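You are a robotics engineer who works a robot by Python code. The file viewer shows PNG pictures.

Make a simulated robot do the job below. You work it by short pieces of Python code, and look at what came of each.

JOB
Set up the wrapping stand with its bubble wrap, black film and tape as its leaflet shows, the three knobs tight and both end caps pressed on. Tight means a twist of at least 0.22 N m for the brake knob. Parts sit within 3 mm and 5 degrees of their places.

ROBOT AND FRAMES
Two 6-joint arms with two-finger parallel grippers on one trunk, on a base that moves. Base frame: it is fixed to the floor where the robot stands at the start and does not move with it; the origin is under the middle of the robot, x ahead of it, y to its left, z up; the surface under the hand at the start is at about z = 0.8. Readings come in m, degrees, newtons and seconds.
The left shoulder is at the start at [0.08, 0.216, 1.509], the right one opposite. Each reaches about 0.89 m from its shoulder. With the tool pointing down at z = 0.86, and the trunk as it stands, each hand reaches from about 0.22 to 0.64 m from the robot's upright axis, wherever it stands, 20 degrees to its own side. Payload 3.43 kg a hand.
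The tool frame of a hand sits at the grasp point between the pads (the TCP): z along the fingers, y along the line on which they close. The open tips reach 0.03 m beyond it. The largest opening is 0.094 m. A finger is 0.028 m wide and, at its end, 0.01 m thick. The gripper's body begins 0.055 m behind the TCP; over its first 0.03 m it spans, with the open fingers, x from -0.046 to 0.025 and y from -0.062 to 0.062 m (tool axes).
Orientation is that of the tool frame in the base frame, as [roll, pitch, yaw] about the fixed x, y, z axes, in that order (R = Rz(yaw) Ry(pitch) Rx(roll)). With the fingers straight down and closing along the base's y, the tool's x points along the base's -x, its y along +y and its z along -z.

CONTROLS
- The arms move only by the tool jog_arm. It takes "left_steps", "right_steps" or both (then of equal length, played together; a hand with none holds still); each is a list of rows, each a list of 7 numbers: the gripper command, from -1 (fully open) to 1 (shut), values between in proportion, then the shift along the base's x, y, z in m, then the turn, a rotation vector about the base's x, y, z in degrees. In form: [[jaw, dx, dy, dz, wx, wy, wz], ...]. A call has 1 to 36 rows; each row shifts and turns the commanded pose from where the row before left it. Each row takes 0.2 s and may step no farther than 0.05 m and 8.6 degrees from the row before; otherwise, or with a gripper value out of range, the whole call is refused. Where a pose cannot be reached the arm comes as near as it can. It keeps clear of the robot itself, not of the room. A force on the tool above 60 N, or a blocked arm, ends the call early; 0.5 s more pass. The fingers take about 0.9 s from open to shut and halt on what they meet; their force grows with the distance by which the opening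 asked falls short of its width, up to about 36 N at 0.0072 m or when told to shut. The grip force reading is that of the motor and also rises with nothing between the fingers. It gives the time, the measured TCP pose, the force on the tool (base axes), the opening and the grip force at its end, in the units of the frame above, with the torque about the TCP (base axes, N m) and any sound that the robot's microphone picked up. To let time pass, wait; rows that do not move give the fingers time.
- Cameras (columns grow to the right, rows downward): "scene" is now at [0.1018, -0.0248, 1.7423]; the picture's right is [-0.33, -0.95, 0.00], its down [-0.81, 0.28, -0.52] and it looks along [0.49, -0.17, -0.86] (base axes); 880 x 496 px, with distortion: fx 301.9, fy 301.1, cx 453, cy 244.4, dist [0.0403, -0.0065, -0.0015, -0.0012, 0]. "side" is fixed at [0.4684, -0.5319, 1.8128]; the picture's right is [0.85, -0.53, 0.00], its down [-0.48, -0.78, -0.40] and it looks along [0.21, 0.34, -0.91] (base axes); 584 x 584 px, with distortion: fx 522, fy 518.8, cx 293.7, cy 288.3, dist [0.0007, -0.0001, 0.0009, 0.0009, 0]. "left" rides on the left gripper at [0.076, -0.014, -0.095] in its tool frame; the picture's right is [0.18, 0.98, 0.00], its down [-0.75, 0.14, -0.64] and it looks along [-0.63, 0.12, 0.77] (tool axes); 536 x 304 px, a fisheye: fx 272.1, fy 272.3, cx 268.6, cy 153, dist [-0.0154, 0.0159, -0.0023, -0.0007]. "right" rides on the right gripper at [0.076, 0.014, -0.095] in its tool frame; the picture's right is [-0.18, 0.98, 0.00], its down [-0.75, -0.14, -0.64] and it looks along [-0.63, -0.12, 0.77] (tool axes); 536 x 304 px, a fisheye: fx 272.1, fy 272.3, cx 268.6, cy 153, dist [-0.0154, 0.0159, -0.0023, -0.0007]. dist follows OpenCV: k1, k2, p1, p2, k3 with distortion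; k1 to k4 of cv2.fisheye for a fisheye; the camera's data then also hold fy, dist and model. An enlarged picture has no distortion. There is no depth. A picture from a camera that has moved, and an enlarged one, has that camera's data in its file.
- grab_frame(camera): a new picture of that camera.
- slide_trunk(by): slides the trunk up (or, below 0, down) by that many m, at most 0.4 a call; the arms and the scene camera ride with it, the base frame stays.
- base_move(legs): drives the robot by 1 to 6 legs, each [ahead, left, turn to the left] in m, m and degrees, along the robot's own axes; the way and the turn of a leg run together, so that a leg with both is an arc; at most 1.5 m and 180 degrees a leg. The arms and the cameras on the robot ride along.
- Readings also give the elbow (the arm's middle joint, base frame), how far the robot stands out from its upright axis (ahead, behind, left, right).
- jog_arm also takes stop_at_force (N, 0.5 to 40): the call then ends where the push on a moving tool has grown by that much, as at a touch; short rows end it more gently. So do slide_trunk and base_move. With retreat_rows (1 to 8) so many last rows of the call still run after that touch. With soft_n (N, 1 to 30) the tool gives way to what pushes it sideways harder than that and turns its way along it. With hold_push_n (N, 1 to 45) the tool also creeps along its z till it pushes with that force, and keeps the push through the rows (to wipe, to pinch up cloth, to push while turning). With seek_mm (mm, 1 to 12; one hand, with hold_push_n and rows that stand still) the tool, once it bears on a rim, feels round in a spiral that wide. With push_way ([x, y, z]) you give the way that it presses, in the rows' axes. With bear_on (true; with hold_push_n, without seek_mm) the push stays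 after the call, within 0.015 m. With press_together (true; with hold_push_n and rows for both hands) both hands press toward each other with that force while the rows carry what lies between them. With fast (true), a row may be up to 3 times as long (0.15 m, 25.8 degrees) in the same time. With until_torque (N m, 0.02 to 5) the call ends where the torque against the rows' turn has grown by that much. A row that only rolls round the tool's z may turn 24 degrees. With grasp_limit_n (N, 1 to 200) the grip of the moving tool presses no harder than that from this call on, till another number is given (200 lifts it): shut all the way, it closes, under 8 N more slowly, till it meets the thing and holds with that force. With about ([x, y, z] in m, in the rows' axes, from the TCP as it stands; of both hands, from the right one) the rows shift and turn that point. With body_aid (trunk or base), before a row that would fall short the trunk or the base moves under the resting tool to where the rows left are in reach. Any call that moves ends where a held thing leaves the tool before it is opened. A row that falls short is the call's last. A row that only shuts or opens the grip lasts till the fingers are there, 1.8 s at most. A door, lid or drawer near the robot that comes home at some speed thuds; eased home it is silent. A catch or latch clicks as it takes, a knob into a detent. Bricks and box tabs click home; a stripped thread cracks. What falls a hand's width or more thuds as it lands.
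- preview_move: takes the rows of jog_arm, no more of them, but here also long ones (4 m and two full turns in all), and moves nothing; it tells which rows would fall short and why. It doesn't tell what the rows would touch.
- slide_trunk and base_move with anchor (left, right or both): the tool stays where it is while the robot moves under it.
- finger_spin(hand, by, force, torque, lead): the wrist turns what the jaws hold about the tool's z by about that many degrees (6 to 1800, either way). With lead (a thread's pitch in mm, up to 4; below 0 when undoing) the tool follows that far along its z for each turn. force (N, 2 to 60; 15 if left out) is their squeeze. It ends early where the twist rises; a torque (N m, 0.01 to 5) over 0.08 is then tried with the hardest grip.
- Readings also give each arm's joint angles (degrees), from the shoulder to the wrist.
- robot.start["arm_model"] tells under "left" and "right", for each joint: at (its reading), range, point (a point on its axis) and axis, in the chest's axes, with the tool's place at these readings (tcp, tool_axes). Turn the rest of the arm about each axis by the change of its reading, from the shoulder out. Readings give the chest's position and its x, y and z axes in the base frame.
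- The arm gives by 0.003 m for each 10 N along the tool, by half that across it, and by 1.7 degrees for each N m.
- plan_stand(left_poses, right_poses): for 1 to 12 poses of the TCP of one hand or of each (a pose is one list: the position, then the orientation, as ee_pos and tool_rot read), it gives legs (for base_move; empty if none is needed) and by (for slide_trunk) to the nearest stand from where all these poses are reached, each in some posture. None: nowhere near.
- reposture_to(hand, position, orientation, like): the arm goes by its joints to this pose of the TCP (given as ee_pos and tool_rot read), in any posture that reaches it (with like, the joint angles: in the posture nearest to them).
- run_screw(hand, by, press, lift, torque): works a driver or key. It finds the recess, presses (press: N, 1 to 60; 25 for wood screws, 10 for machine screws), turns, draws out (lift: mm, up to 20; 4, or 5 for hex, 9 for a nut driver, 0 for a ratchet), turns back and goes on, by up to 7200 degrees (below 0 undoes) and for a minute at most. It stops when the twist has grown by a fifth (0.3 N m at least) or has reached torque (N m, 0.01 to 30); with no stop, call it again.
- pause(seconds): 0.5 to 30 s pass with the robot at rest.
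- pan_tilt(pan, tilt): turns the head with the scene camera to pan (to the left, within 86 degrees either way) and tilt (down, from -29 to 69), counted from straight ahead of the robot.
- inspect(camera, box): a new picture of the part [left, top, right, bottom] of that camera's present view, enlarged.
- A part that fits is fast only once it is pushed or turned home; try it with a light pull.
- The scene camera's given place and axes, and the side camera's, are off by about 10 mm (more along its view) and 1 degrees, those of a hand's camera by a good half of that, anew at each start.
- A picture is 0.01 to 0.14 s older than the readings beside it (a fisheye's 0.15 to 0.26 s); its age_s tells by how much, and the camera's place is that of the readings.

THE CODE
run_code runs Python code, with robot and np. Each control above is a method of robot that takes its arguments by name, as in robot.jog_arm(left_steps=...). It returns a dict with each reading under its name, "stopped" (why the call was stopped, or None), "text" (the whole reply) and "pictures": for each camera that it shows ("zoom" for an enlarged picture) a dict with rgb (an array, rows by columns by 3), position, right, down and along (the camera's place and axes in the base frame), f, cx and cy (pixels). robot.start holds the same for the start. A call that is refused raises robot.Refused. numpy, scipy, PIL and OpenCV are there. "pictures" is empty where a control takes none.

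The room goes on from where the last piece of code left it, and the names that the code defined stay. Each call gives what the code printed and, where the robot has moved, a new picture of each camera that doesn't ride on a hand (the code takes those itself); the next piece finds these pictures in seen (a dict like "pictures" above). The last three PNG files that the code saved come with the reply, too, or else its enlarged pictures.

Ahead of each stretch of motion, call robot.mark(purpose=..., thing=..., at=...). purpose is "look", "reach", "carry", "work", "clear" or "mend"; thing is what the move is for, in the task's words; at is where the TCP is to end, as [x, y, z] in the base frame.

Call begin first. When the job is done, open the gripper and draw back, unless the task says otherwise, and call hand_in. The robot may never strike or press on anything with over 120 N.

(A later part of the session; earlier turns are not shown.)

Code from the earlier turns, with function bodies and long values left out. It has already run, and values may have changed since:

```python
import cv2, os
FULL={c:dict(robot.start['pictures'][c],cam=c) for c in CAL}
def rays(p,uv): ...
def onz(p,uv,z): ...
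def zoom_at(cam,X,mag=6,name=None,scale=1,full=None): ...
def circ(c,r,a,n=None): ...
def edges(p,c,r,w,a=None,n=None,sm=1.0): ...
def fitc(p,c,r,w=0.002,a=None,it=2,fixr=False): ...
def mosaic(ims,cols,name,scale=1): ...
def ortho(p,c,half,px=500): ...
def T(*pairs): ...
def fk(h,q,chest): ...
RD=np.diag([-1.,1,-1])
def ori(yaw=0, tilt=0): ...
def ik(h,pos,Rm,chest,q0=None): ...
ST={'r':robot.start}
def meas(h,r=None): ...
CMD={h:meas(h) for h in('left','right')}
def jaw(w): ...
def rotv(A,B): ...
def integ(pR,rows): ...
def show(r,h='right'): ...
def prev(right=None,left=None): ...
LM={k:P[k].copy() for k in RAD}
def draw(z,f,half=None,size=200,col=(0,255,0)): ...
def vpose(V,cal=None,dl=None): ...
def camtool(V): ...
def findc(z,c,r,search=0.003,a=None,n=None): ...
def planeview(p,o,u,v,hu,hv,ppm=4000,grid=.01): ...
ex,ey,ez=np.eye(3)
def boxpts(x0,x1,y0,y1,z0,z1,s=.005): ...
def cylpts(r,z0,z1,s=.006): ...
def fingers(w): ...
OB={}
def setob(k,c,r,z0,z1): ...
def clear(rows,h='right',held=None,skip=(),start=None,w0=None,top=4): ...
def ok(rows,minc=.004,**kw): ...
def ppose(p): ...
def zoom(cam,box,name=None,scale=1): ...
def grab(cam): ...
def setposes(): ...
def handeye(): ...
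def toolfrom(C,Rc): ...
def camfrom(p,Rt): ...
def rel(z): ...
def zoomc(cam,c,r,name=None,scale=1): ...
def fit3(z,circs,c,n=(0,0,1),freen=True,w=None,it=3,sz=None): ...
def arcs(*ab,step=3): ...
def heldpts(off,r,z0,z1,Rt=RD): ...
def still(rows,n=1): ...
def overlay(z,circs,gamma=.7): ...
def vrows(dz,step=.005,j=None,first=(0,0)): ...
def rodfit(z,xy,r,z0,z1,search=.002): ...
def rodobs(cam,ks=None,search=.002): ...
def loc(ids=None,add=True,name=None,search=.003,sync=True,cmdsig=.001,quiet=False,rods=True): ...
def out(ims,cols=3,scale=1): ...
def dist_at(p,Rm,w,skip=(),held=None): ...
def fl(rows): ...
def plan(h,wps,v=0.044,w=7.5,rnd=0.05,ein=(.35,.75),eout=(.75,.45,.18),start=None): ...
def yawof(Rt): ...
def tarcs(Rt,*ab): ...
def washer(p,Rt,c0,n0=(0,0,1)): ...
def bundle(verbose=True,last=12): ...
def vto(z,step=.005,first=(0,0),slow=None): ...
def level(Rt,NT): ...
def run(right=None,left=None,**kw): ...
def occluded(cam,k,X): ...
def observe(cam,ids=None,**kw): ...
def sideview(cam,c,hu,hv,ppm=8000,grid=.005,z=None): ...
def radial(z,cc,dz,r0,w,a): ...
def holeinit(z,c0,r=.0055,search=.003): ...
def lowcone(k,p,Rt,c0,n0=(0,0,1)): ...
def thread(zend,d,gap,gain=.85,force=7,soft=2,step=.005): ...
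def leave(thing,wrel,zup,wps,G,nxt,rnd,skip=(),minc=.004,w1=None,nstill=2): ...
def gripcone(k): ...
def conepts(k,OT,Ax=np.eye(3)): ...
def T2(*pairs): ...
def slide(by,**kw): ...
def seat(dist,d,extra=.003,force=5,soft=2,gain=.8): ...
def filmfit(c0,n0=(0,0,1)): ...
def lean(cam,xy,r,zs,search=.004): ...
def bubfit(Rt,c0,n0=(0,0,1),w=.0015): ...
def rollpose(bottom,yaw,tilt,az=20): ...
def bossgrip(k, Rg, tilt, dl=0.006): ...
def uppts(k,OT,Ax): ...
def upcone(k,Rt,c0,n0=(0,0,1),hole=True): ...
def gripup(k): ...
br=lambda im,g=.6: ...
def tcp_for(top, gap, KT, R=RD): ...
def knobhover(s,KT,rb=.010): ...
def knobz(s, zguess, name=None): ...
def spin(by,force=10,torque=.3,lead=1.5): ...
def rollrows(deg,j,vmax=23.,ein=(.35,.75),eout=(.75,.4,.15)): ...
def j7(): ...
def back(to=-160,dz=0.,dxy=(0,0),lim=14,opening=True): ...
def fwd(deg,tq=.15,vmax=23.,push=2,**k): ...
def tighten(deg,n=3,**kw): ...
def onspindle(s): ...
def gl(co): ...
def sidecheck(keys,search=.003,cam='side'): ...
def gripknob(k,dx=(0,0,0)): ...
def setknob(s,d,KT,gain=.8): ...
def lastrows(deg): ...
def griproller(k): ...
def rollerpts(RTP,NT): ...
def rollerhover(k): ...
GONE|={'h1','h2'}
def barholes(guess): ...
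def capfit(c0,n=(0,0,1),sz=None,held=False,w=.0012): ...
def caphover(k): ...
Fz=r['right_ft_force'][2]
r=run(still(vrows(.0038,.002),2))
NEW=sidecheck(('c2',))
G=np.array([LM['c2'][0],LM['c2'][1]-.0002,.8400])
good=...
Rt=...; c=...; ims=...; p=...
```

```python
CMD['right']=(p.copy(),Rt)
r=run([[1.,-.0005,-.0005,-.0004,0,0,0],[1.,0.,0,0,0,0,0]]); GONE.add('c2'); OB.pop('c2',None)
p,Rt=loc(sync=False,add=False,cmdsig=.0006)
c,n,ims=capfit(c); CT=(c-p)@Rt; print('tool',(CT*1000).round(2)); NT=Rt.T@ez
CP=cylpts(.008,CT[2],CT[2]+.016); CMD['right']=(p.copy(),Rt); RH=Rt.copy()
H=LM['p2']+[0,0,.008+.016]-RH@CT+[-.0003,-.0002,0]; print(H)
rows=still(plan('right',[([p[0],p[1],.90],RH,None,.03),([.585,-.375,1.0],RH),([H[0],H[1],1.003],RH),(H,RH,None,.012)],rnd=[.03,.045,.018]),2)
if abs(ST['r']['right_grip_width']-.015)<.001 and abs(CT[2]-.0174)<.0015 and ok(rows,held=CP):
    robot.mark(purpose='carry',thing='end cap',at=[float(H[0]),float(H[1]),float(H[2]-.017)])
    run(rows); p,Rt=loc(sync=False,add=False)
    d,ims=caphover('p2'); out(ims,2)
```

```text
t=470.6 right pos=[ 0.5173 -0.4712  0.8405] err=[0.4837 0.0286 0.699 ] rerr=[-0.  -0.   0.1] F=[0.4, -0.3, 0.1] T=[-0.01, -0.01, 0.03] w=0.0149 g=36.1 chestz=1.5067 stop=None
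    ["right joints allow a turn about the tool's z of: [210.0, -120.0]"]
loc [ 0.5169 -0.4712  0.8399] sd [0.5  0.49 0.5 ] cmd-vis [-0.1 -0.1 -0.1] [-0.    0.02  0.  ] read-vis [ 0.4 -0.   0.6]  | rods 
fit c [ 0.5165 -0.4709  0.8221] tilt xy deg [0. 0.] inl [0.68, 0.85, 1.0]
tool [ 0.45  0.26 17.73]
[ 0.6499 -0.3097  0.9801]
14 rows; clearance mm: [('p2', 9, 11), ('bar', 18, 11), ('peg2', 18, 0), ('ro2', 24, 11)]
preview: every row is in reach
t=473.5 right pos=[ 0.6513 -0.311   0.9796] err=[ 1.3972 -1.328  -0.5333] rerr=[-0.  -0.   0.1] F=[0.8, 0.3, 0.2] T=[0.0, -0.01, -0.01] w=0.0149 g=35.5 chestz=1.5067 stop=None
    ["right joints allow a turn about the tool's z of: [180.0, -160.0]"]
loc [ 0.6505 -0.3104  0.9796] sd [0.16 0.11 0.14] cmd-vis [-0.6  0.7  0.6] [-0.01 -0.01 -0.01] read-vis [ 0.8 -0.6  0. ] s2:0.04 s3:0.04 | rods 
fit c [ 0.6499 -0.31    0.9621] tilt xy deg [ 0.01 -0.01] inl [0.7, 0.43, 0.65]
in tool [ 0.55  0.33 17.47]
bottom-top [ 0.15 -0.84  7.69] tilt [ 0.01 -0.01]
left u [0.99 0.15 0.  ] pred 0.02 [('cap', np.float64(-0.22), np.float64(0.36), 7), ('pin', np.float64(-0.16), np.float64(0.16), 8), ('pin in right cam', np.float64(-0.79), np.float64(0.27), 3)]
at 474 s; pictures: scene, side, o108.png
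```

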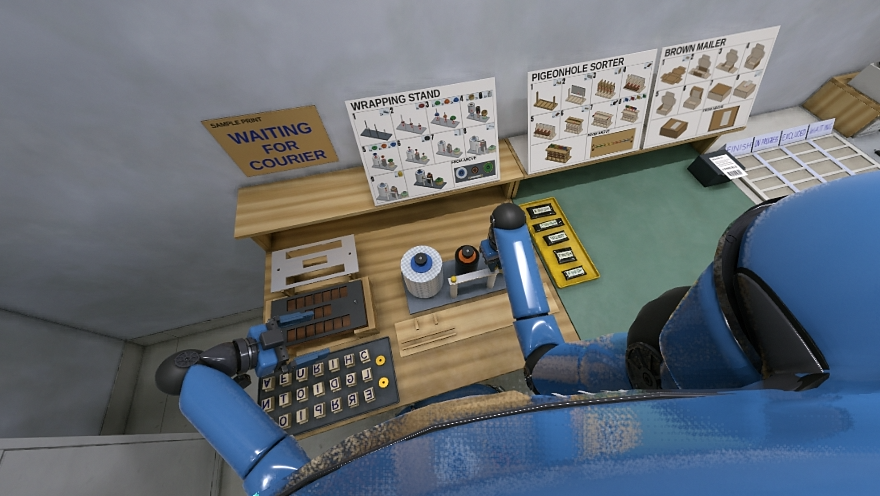

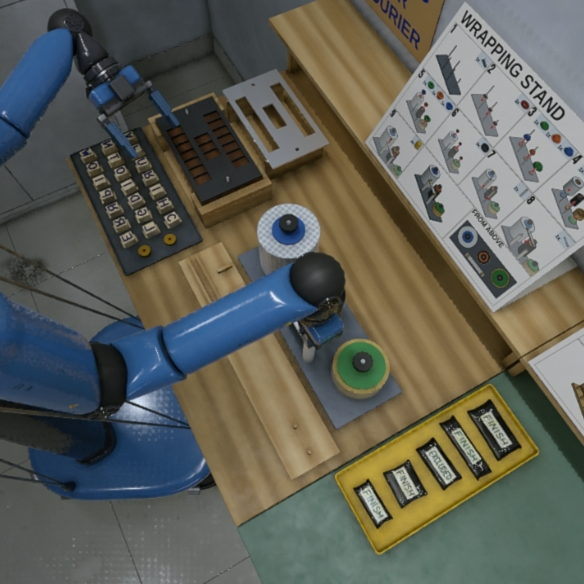

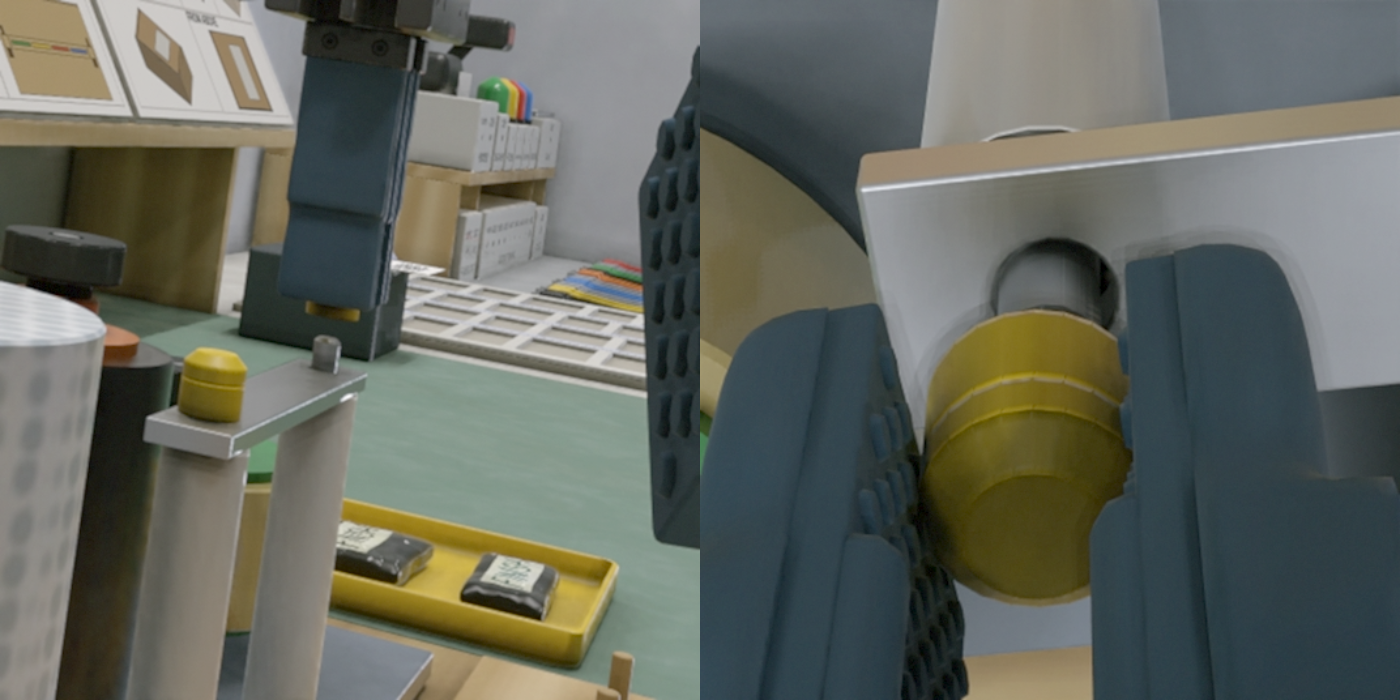

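```python
p,Rt=ST['vis']; CMD['right']=(p.copy(),CMD['right'][1])
rows=vrows(-.0056,.003,first=(-.0001,.0007))+vrows(-.004,.002)+vrows(-.009,.0013)
r=run(rows,stop_at_force=5,soft_n=2)
p,Rt=loc(sync=False,add=False,cmdsig=None); d,ims=caphover('p2')
if d[2]>.0075:
    robot.mark(purpose='work',thing='end cap',at=[float(p[0]),float(p[1]),float(p[2]-.001)])
    r=run([[1.,0.,0,0,0,0,0]]*6,hold_push_n=20)
    p,Rt=loc(sync=False,add=False,cmdsig=None); d,ims=caphover('p2')
out(ims,2)
```

```text
t=476.4 right pos=[ 0.6508 -0.3099  0.9637] err=[ 0.4424 -0.2152  2.7301] rerr=[-0.   0.1  0.1] F=[-0.7, -1.3, 1.6] T=[-0.02, 0.02, -0.01] w=0.0149 g=35.5 chestz=1.5067 stop=stopped in row 11 (right hand): the force on the tool changed by as much as was asked; the commanded pose now lies on the row's line, as far along as the tool got
    ["right joints allow a turn about the tool's z of: [180.0, -160.0]", "stopped in row 11 (right hand): the force on the tool changed by as much as was asked; the commanded pose now lies on the row's line, as far along as the tool got"]
loc [ 0.6504 -0.3097  0.9635] sd [0.56 0.4  0.59] cmd-vis [-0.1  0.5  0.2] [-0.04  0.01  0.06] read-vis [ 0.4 -0.2  0.2] s3:0.00 | rods 
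fit c [ 0.6498 -0.3094  0.946 ] tilt xy deg [0.06 0.01] inl [0.74, 0.45, 1.0]
in tool [ 0.55  0.31 17.48]
bottom-top [ 0.04 -0.19 -8.4 ] tilt [0.06 0.01]
left u [0.99 0.15 0.  ] pred 0.01 [('cap', np.float64(-0.08), np.float64(-0.72), 0), ('pin', np.float64(3.2), np.float64(0.32), 0), ('pin in right cam', np.float64(1.85), np.float64(-0.13), 1)]
t=477.7 right pos=[ 0.6508 -0.3098  0.9635] err=[ 0.5 -0.6 -0.2] rerr=[-0.1 -0.4 -0. ] F=[-3.3, -1.2, 19.4] T=[-0.03, 0.13, 0.03] w=0.0149 g=36.7 chestz=1.5071 stop=None
    ["right joints allow a turn about the tool's z of: [180.0, -160.0]", 'heard: snap']
loc [ 0.6504 -0.3096  0.9631] sd [0.56 0.4  0.58] cmd-vis [-0.1  0.5  0.4] [0.11 0.37 0.07] read-vis [ 0.4 -0.2  0.4] s3:0.01 | rods 
fit c [ 0.6498 -0.3093  0.9458] tilt xy deg [-0.3   0.16] inl [0.77, 0.38, 0.84]
in tool [ 0.64  0.33 17.29]
bottom-top [ 0.18 -0.18 -8.64] tilt [-0.3   0.16]
left u [0.99 0.15 0.  ] pred 0.15 [('cap', np.float64(1.52), np.float64(-0.4), 8), ('pin', np.float64(-3.02), np.float64(0.68), 2), ('pin in right cam', np.float64(1.83), np.float64(-0.09), 1)]
at 478 s; pictures: scene, side, o109.png
```

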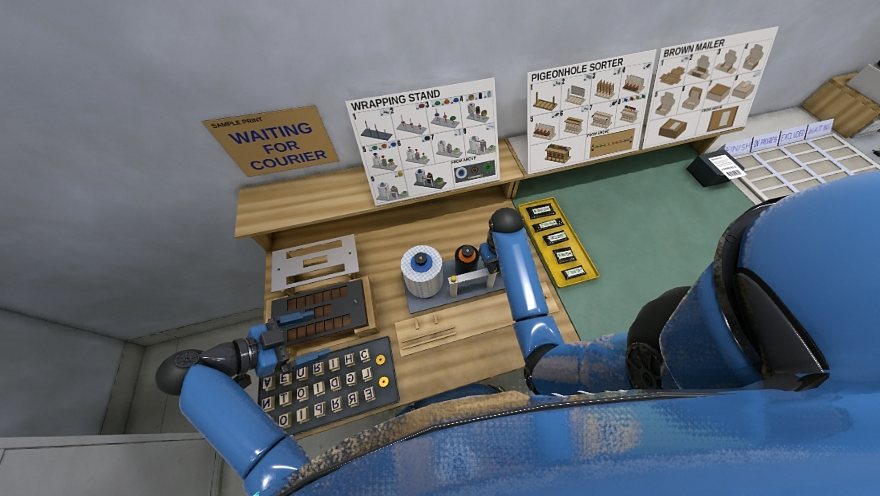

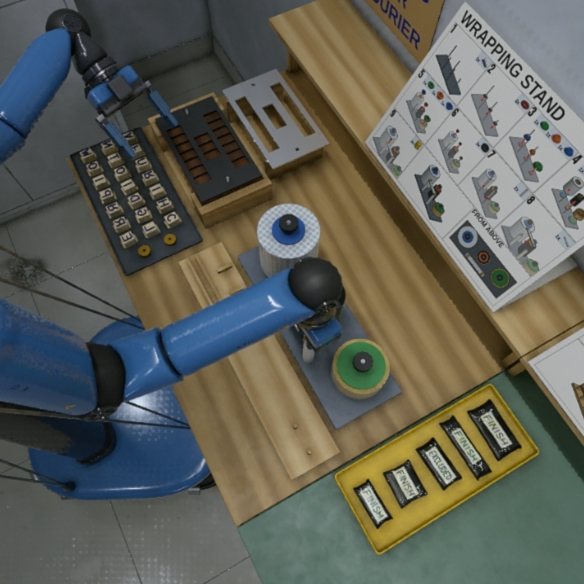

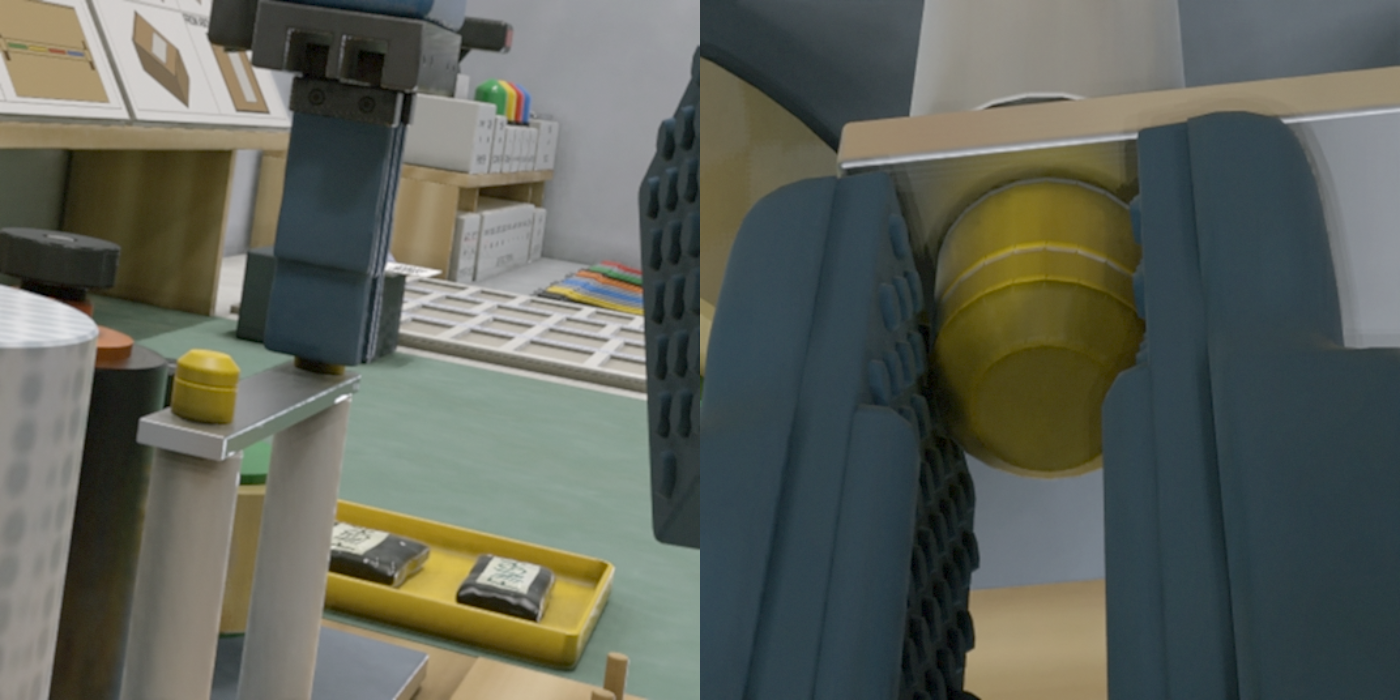

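```python
r=run(still(vrows(.0098,.0033),2)); print(r['right_mean force'])
p,Rt=loc(sync=False,add=False,cmdsig=None); d,ims=caphover('p2')
```

```text
t=478.8 right pos=[ 0.6511 -0.3099  0.9641] err=[ 0.8 -0.8 -9.2] rerr=[ 0.  -0.3 -0. ] F=[0.5, -0.6, -2.0] T=[-0.05, -0.07, 0.0] w=0.0149 g=36.3 chestz=1.5059 stop=None
    ["right joints allow a turn about the tool's z of: [180.0, -160.0]"]
[-0.51, -0.12, -1.4]
loc [ 0.6506 -0.3097  0.9635] sd [0.56 0.39 0.58] cmd-vis [-0.3  0.6  9.8] [-0.02  0.21  0.06] read-vis [ 0.5 -0.2  0.6] s3:0.00 | rods 
fit c [ 0.6499 -0.3093  0.9463] tilt xy deg [-0.15  0.03] inl [0.68, 0.32, 0.9]
in tool [ 0.7   0.34 17.2 ]
bottom-top [ 0.19 -0.12 -8.1 ] tilt [-0.15  0.03]
left u [0.99 0.15 0.  ] pred 0.17 [('cap', np.float64(-0.52), np.float64(-0.72), 0), ('pin', np.float64(2.94), np.float64(0.68), 1), ('pin in right cam', np.float64(1.95), np.float64(-0.25), 1)]
at 479 s; pictures: scene, side, 1949_zoom.png, 1950_zoom.png, 1952_zoom.png
```

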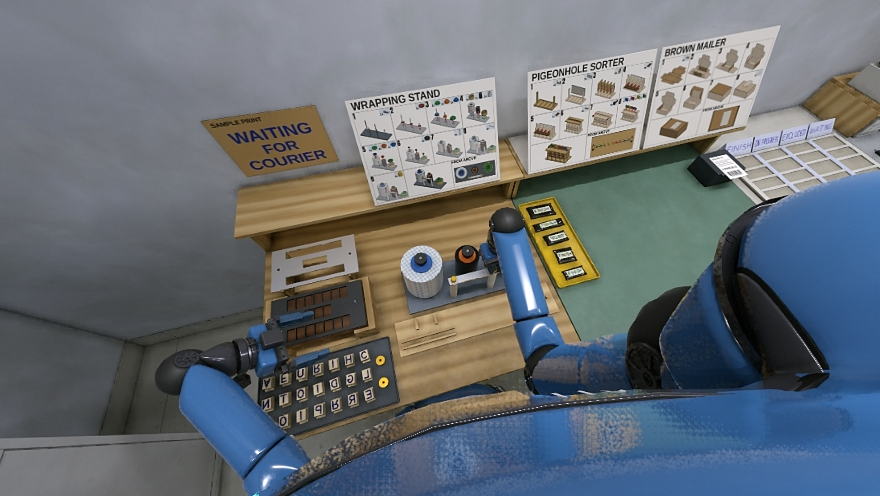

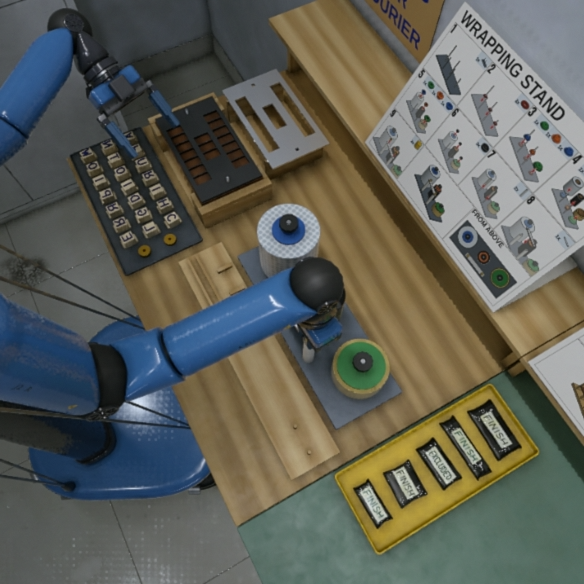

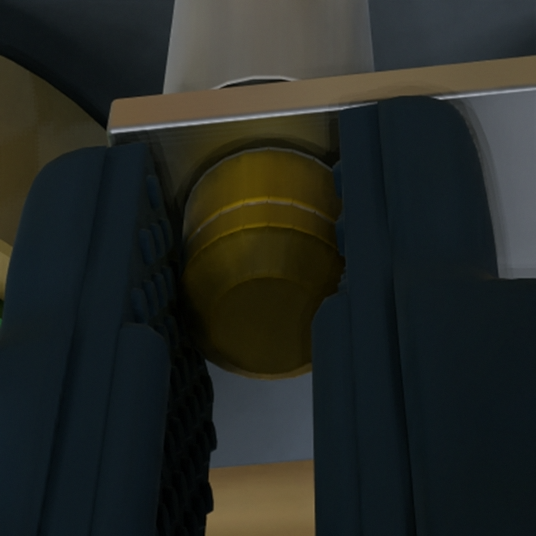

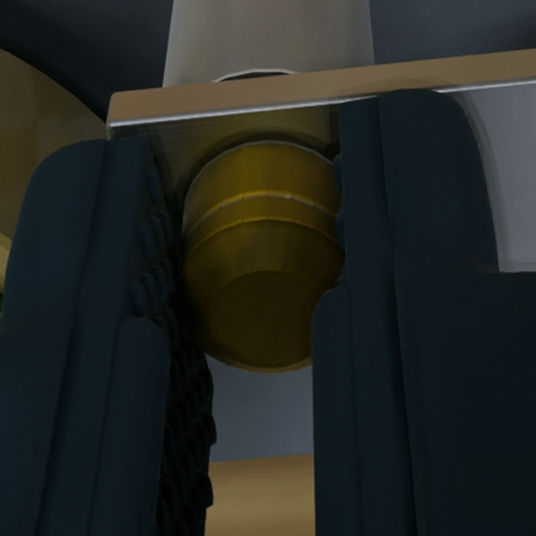

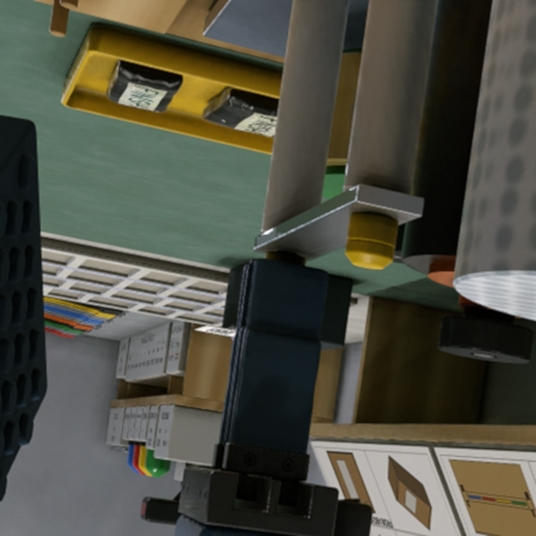

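```python
CMD['right']=(p.copy()+[0,0,.0005],Rt); OB['cap2']=[(LM['p2'][:2].copy(),.008,.9294,.9456)]; GONE.add('p2')
pc=CMD['right'][0]; j=jaw(.03); E=np.array([.545,-.32,1.04])
rows=still(plan('right',[([pc[0],pc[1],1.005],None,j),(E,ori(12,24),-1.)],rnd=[.02]),2)
w_=ST['r']['right_grip_width']; ST['r']['right_grip_width']=.03; good=ok(rows,minc=.003); ST['r']['right_grip_width']=w_
if good:
    robot.mark(purpose='clear',thing='end cap',at=[float(x) for x in E])
    run([[j,0.,0,0,0,0,0]]); run(rows)
    p,Rt=loc(sync=False,add=False)
    grab('left'); grab('side'); grab('right')
    zl=zoomc('left',[.69,-.22,.89],.11); zs=zoomc('side',[.70,-.25,.89],.21); zr=zoom('right',[60,0,500,240])
    out([cv2.resize(br(zl['rgb'][::-1,::-1],.7),(900,900)),cv2.resize(br(zs['rgb'],.7),(900,900))],2)
    out([cv2.resize(br(FULL['right']['rgb'],.7),(1608,912))])
```

```text
9 rows; clearance mm: [('cap2', 7, 0), ('p2', 11, 0), ('bar', 11, 0), ('ro2', 17, 0)]
preview: right hand would fall short: row 6, 7 (row 6: the arm would meet the robot's body; short by 0.005 m and 1.0 degrees; no clear posture reaches the last pose from here; it does with the base -0.071 m ahead and 0.071 to the left; it does with the tool turned by [-13.0, -3.0, -6.0] degrees about the base axes; with body_aid the robot looks for a place from which the rows are in reach)
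at 479 s; pictures: scene, side
```

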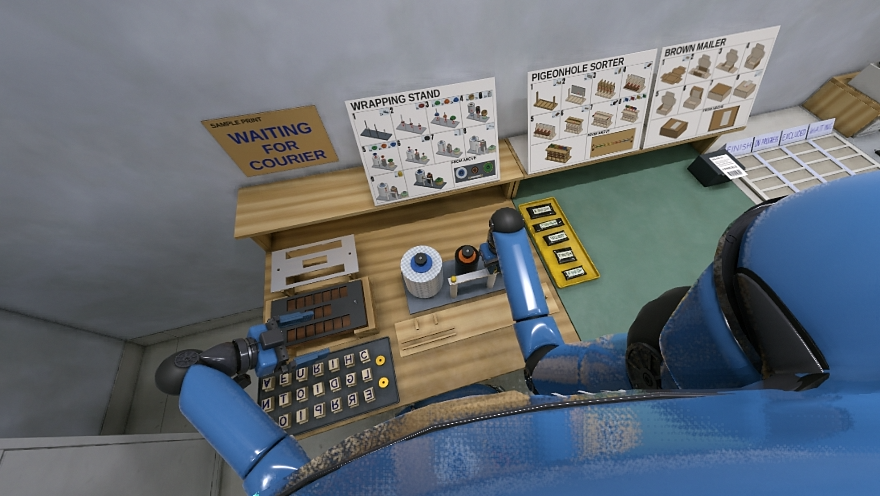

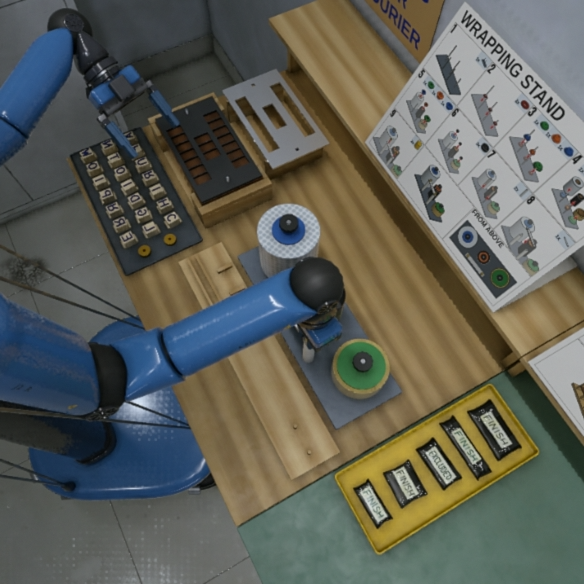

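```python
for E,RE in((np.array([.545,-.37,1.03]),ori(15,14)),(np.array([.55,-.38,1.03]),ori(15,8))):
    rows=still(plan('right',[([pc[0],pc[1],1.005],None,j),(E,RE,-1.)],rnd=[.02]),2)
    w_=ST['r']['right_grip_width']; ST['r']['right_grip_width']=.03; good=ok(rows,minc=.003); ST['r']['right_grip_width']=w_
    if good: break
if good:
    robot.mark(purpose='clear',thing='end cap',at=[float(x) for x in E])
    run([[j,0.,0,0,0,0,0]]); run(rows)
    p,Rt=loc(sync=False,add=False)
    grab('left'); grab('side'); grab('right')
    zl=zoomc('left',[.69,-.22,.89],.11); zs=zoomc('side',[.70,-.25,.89],.21)
    out([cv2.resize(br(zl['rgb'][::-1,::-1],.7),(900,900)),cv2.resize(br(zs['rgb'],.7),(900,900))],2)
    out([cv2.resize(br(FULL['right']['rgb'],.7),(1608,912))])
```

```text
9 rows; clearance mm: [('cap2', 7, 0), ('bar', 10, 0), ('p2', 11, 0), ('ro2', 16, 0)]
preview: every row is in reach
t=479.6 right pos=[ 0.6518 -0.3101  0.9657] err=[ 1.2414 -0.4313  1.6994] rerr=[-0.  -0.1  0.1] F=[-0.6, 0.3, -0.5] T=[-0.02, 0.04, 0.03] w=0.0298 g=0.1 chestz=1.506 stop=None
    ["right joints allow a turn about the tool's z of: [180.0, -160.0]"]
t=481.5 right pos=[ 0.5431 -0.3707  1.0331] err=[-1.9 -0.7  3.1] rerr=[-0.  -0.2  0.3] F=[0.2, -0.4, 0.4] T=[-0.04, 0.01, -0.01] w=0.0938 g=0.0 chestz=1.506 stop=None
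    ["right joints allow a turn about the tool's z of: [210.0, -120.0]"]
loc [ 0.5457 -0.3706  1.0312] sd [0.31 0.22 0.26] cmd-vis [-0.7  0.6 -1.2] [-0.01  0.09 -0.13] read-vis [-2.6 -0.1  1.9] s2:0.09 s3:0.07 | rods
at 482 s; pictures: scene, side, o110.png, o111.png
```

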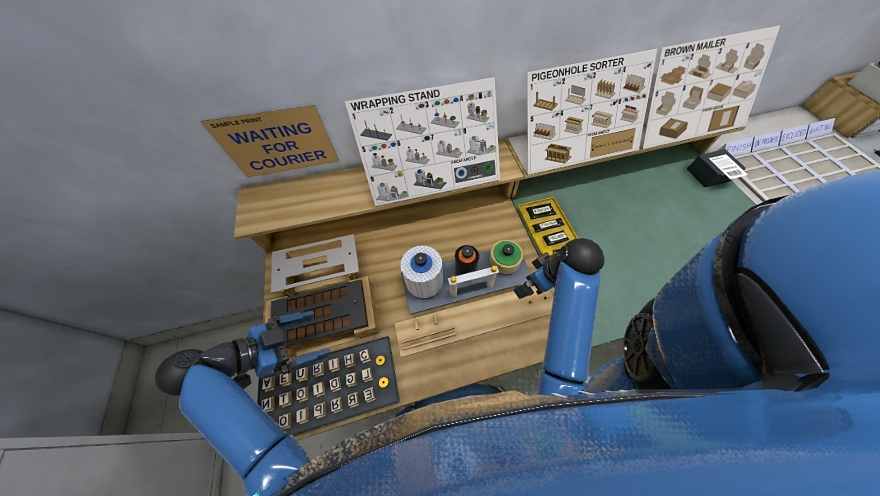

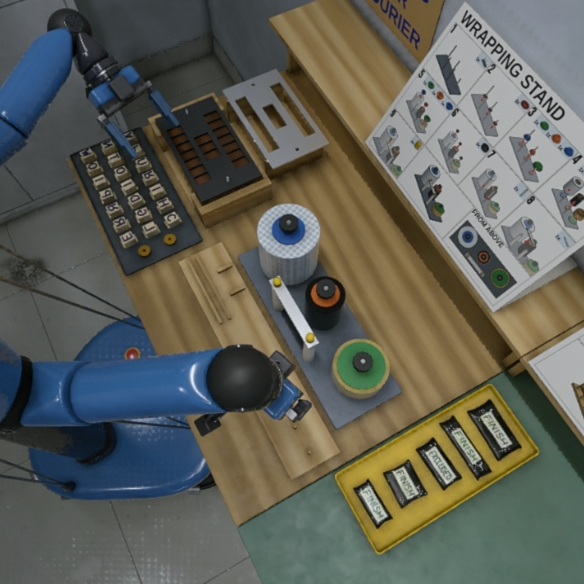

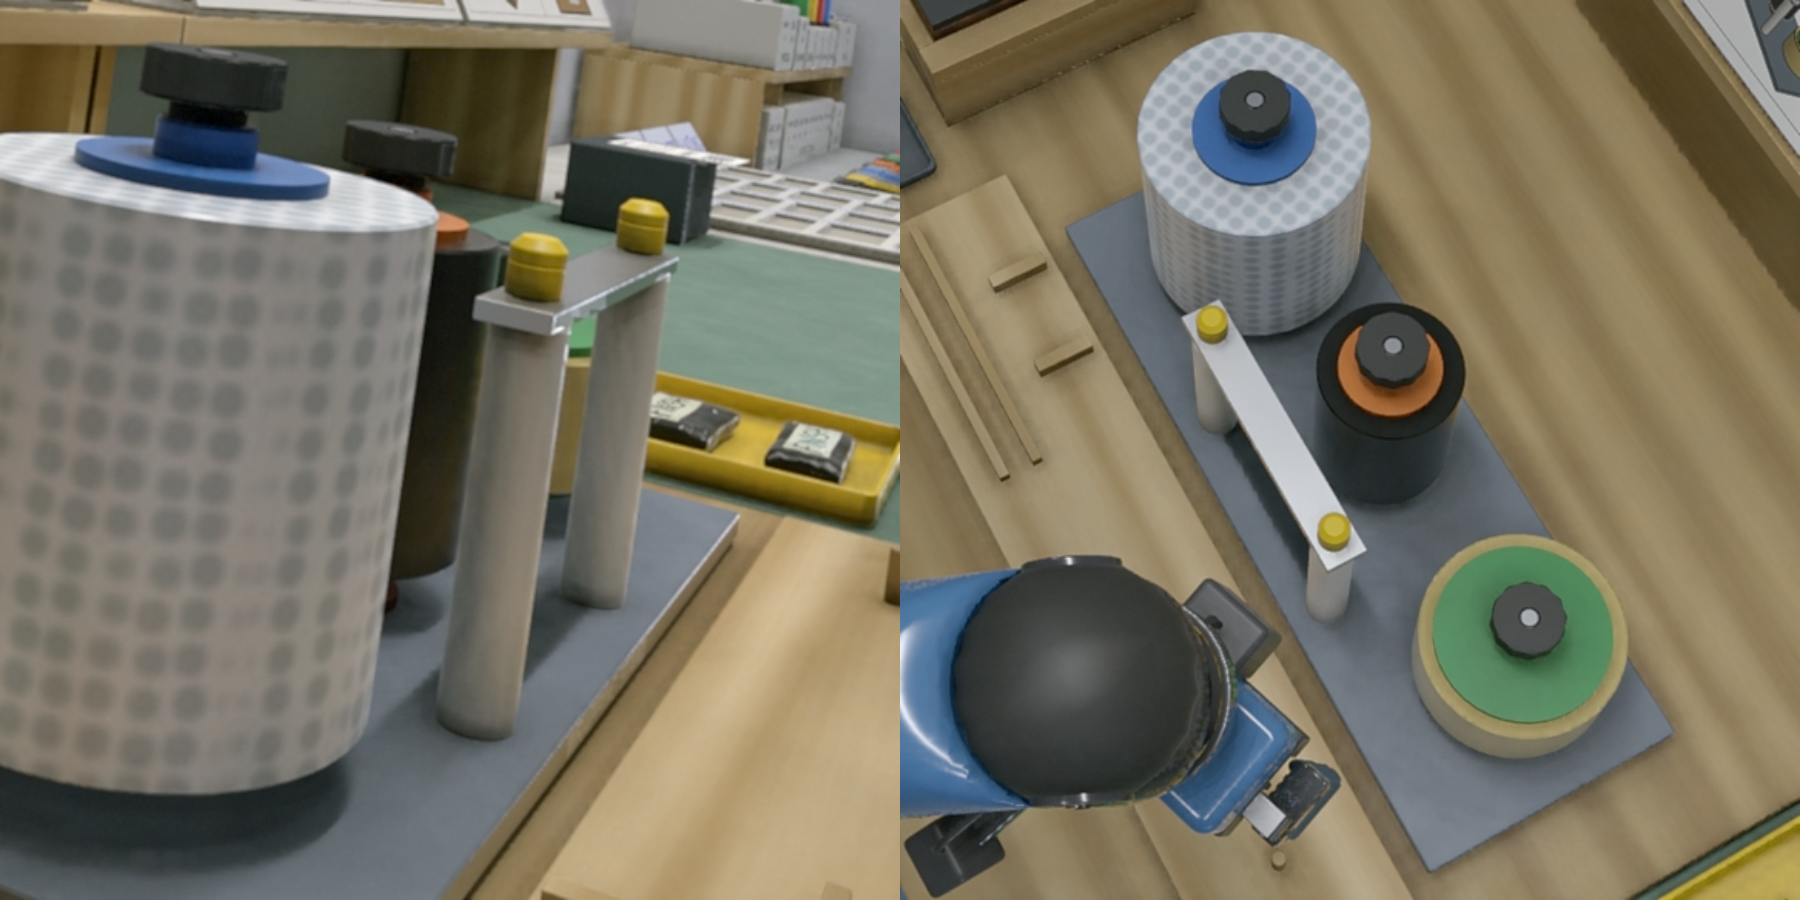

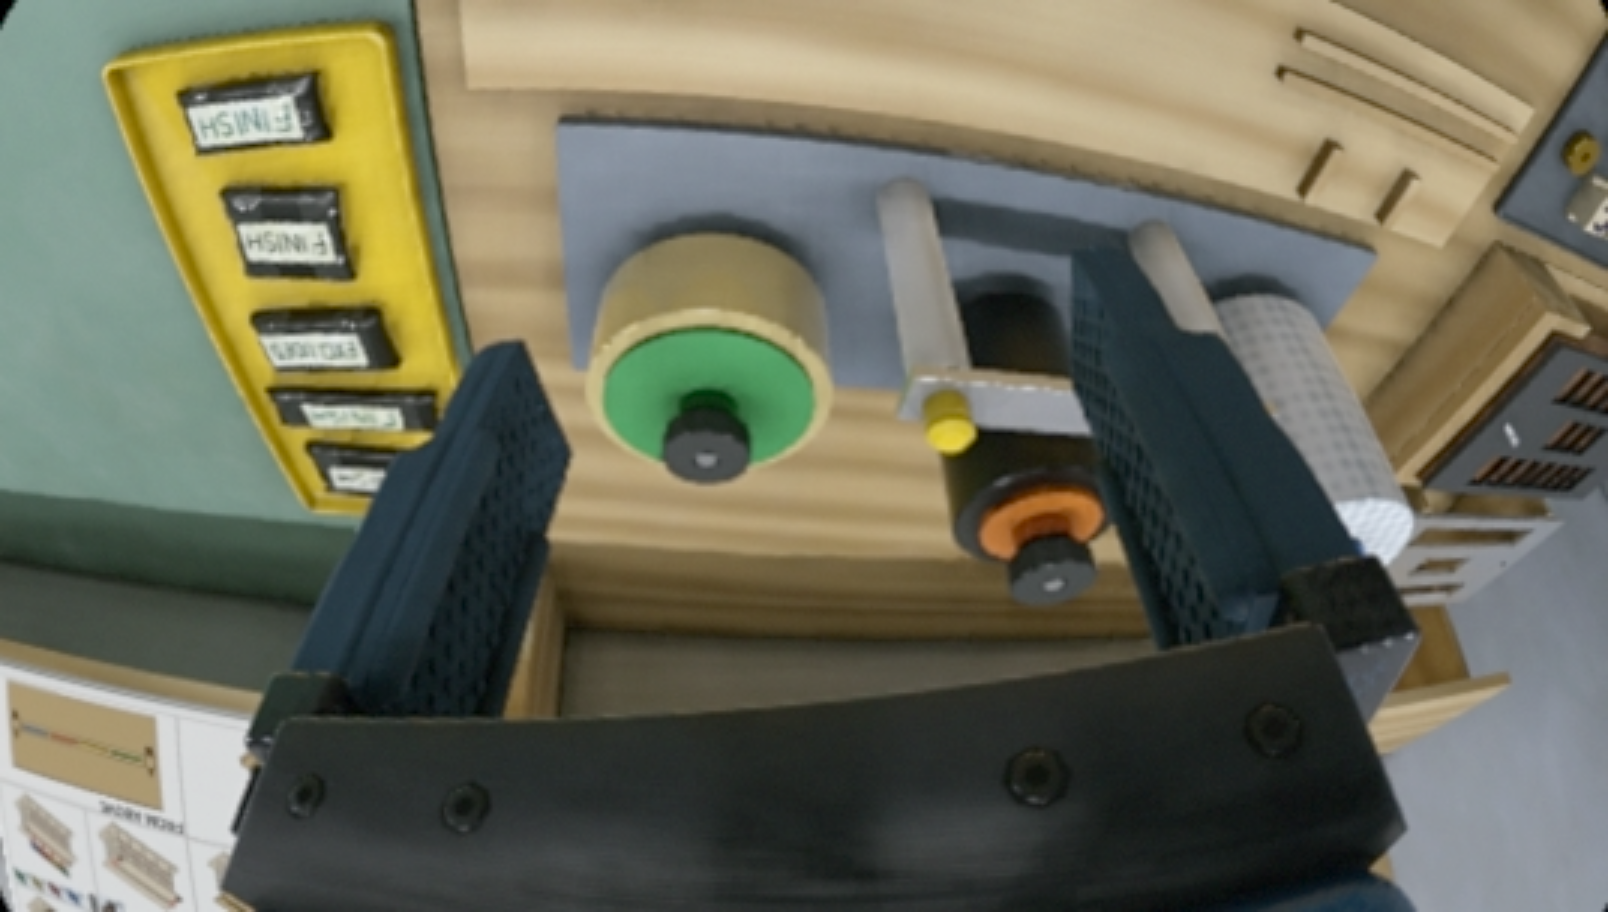

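```python
grab('side')
for nm,k,zz,rr in(('bubble','s1',.9556,.06),('blue upper','s1',.9596,.032),('knob1 hole','s1',.9866,.0053),('film','s2',.9306,.0375),('orange upper','s2',.9346,.026),('knob2 hole','s2',.9616,.0053),('tape','s3',.8786,.052),('green upper','s3',.8826,.045),('knob3 hole','s3',.9096,.0053),('cap1','p1',.9456,.0047),('cap2','p2',.9456,.0047)):
    g=np.array([LM[k][0],LM[k][1],zz]); z=zoomc('side',g,rr+.01); f=findc(z,g,rr,.0015)
    if f is None: print(nm,None); continue
    C,_=ppose(z); X=C+(f['c']-C)*((zz-C[2])/(f['c'][2]-C[2])); print(nm,((X-g)*1000).round(1)[:2],round(f['r']*1000,1),round(f['inl'],2))
grab('left'); grab('right')
q1=zoomc('left',[.7288,-.1116,.965],.03); q2=zoomc('left',[.66,-.23,.93],.03); q3=zoomc('right',[.7122,-.3891,.885],.06); q4=zoomc('right',[.69,-.28,.935],.06)
out([cv2.resize(br(q,.55),(750,750)) for q in(q1['rgb'][::-1,::-1],q2['rgb'][::-1,::-1],q3['rgb'][::-1,::-1],q4['rgb'][::-1,::-1])],2)
```

```text
bubble [-0.5 -0. ] 59.9 0.98
blue upper [-0.5  0. ] 32.0 0.66
knob1 hole None
film [ 1.  -0.1] 37.4 1.0
orange upper [0.8 0.2] 26.0 0.83
knob2 hole [-0.7  0.2] 4.6 0.44
tape [ 0.7 -0.3] 52.4 0.86
green upper [ 0.3 -0.1] 44.9 0.73
knob3 hole None
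cap1 [0.3 0.3] 5.0 0.86
cap2 [0.2 0.1] 4.7 0.96
at 482 s; pictures: o112.png
```

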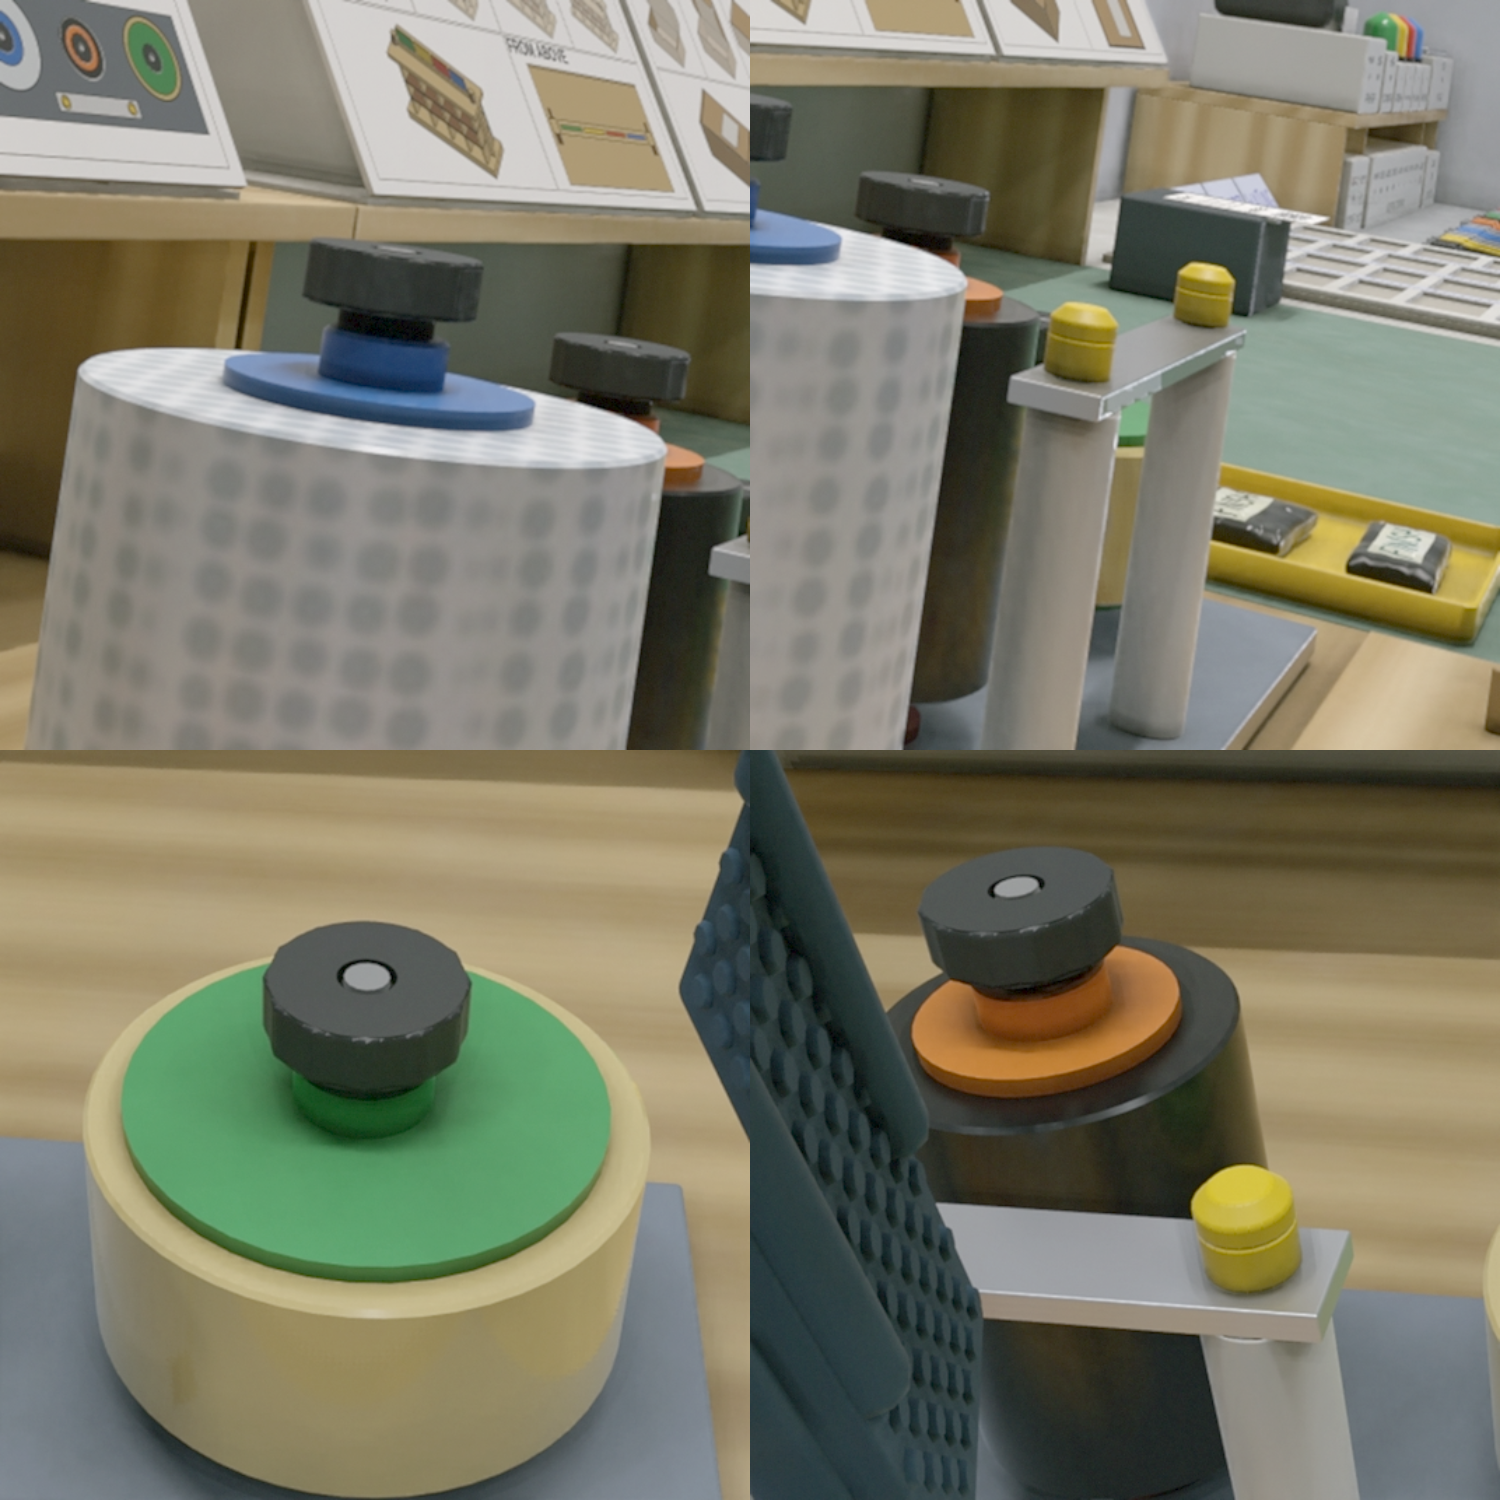

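Request:
hand_in()

```text
Handed in.
```

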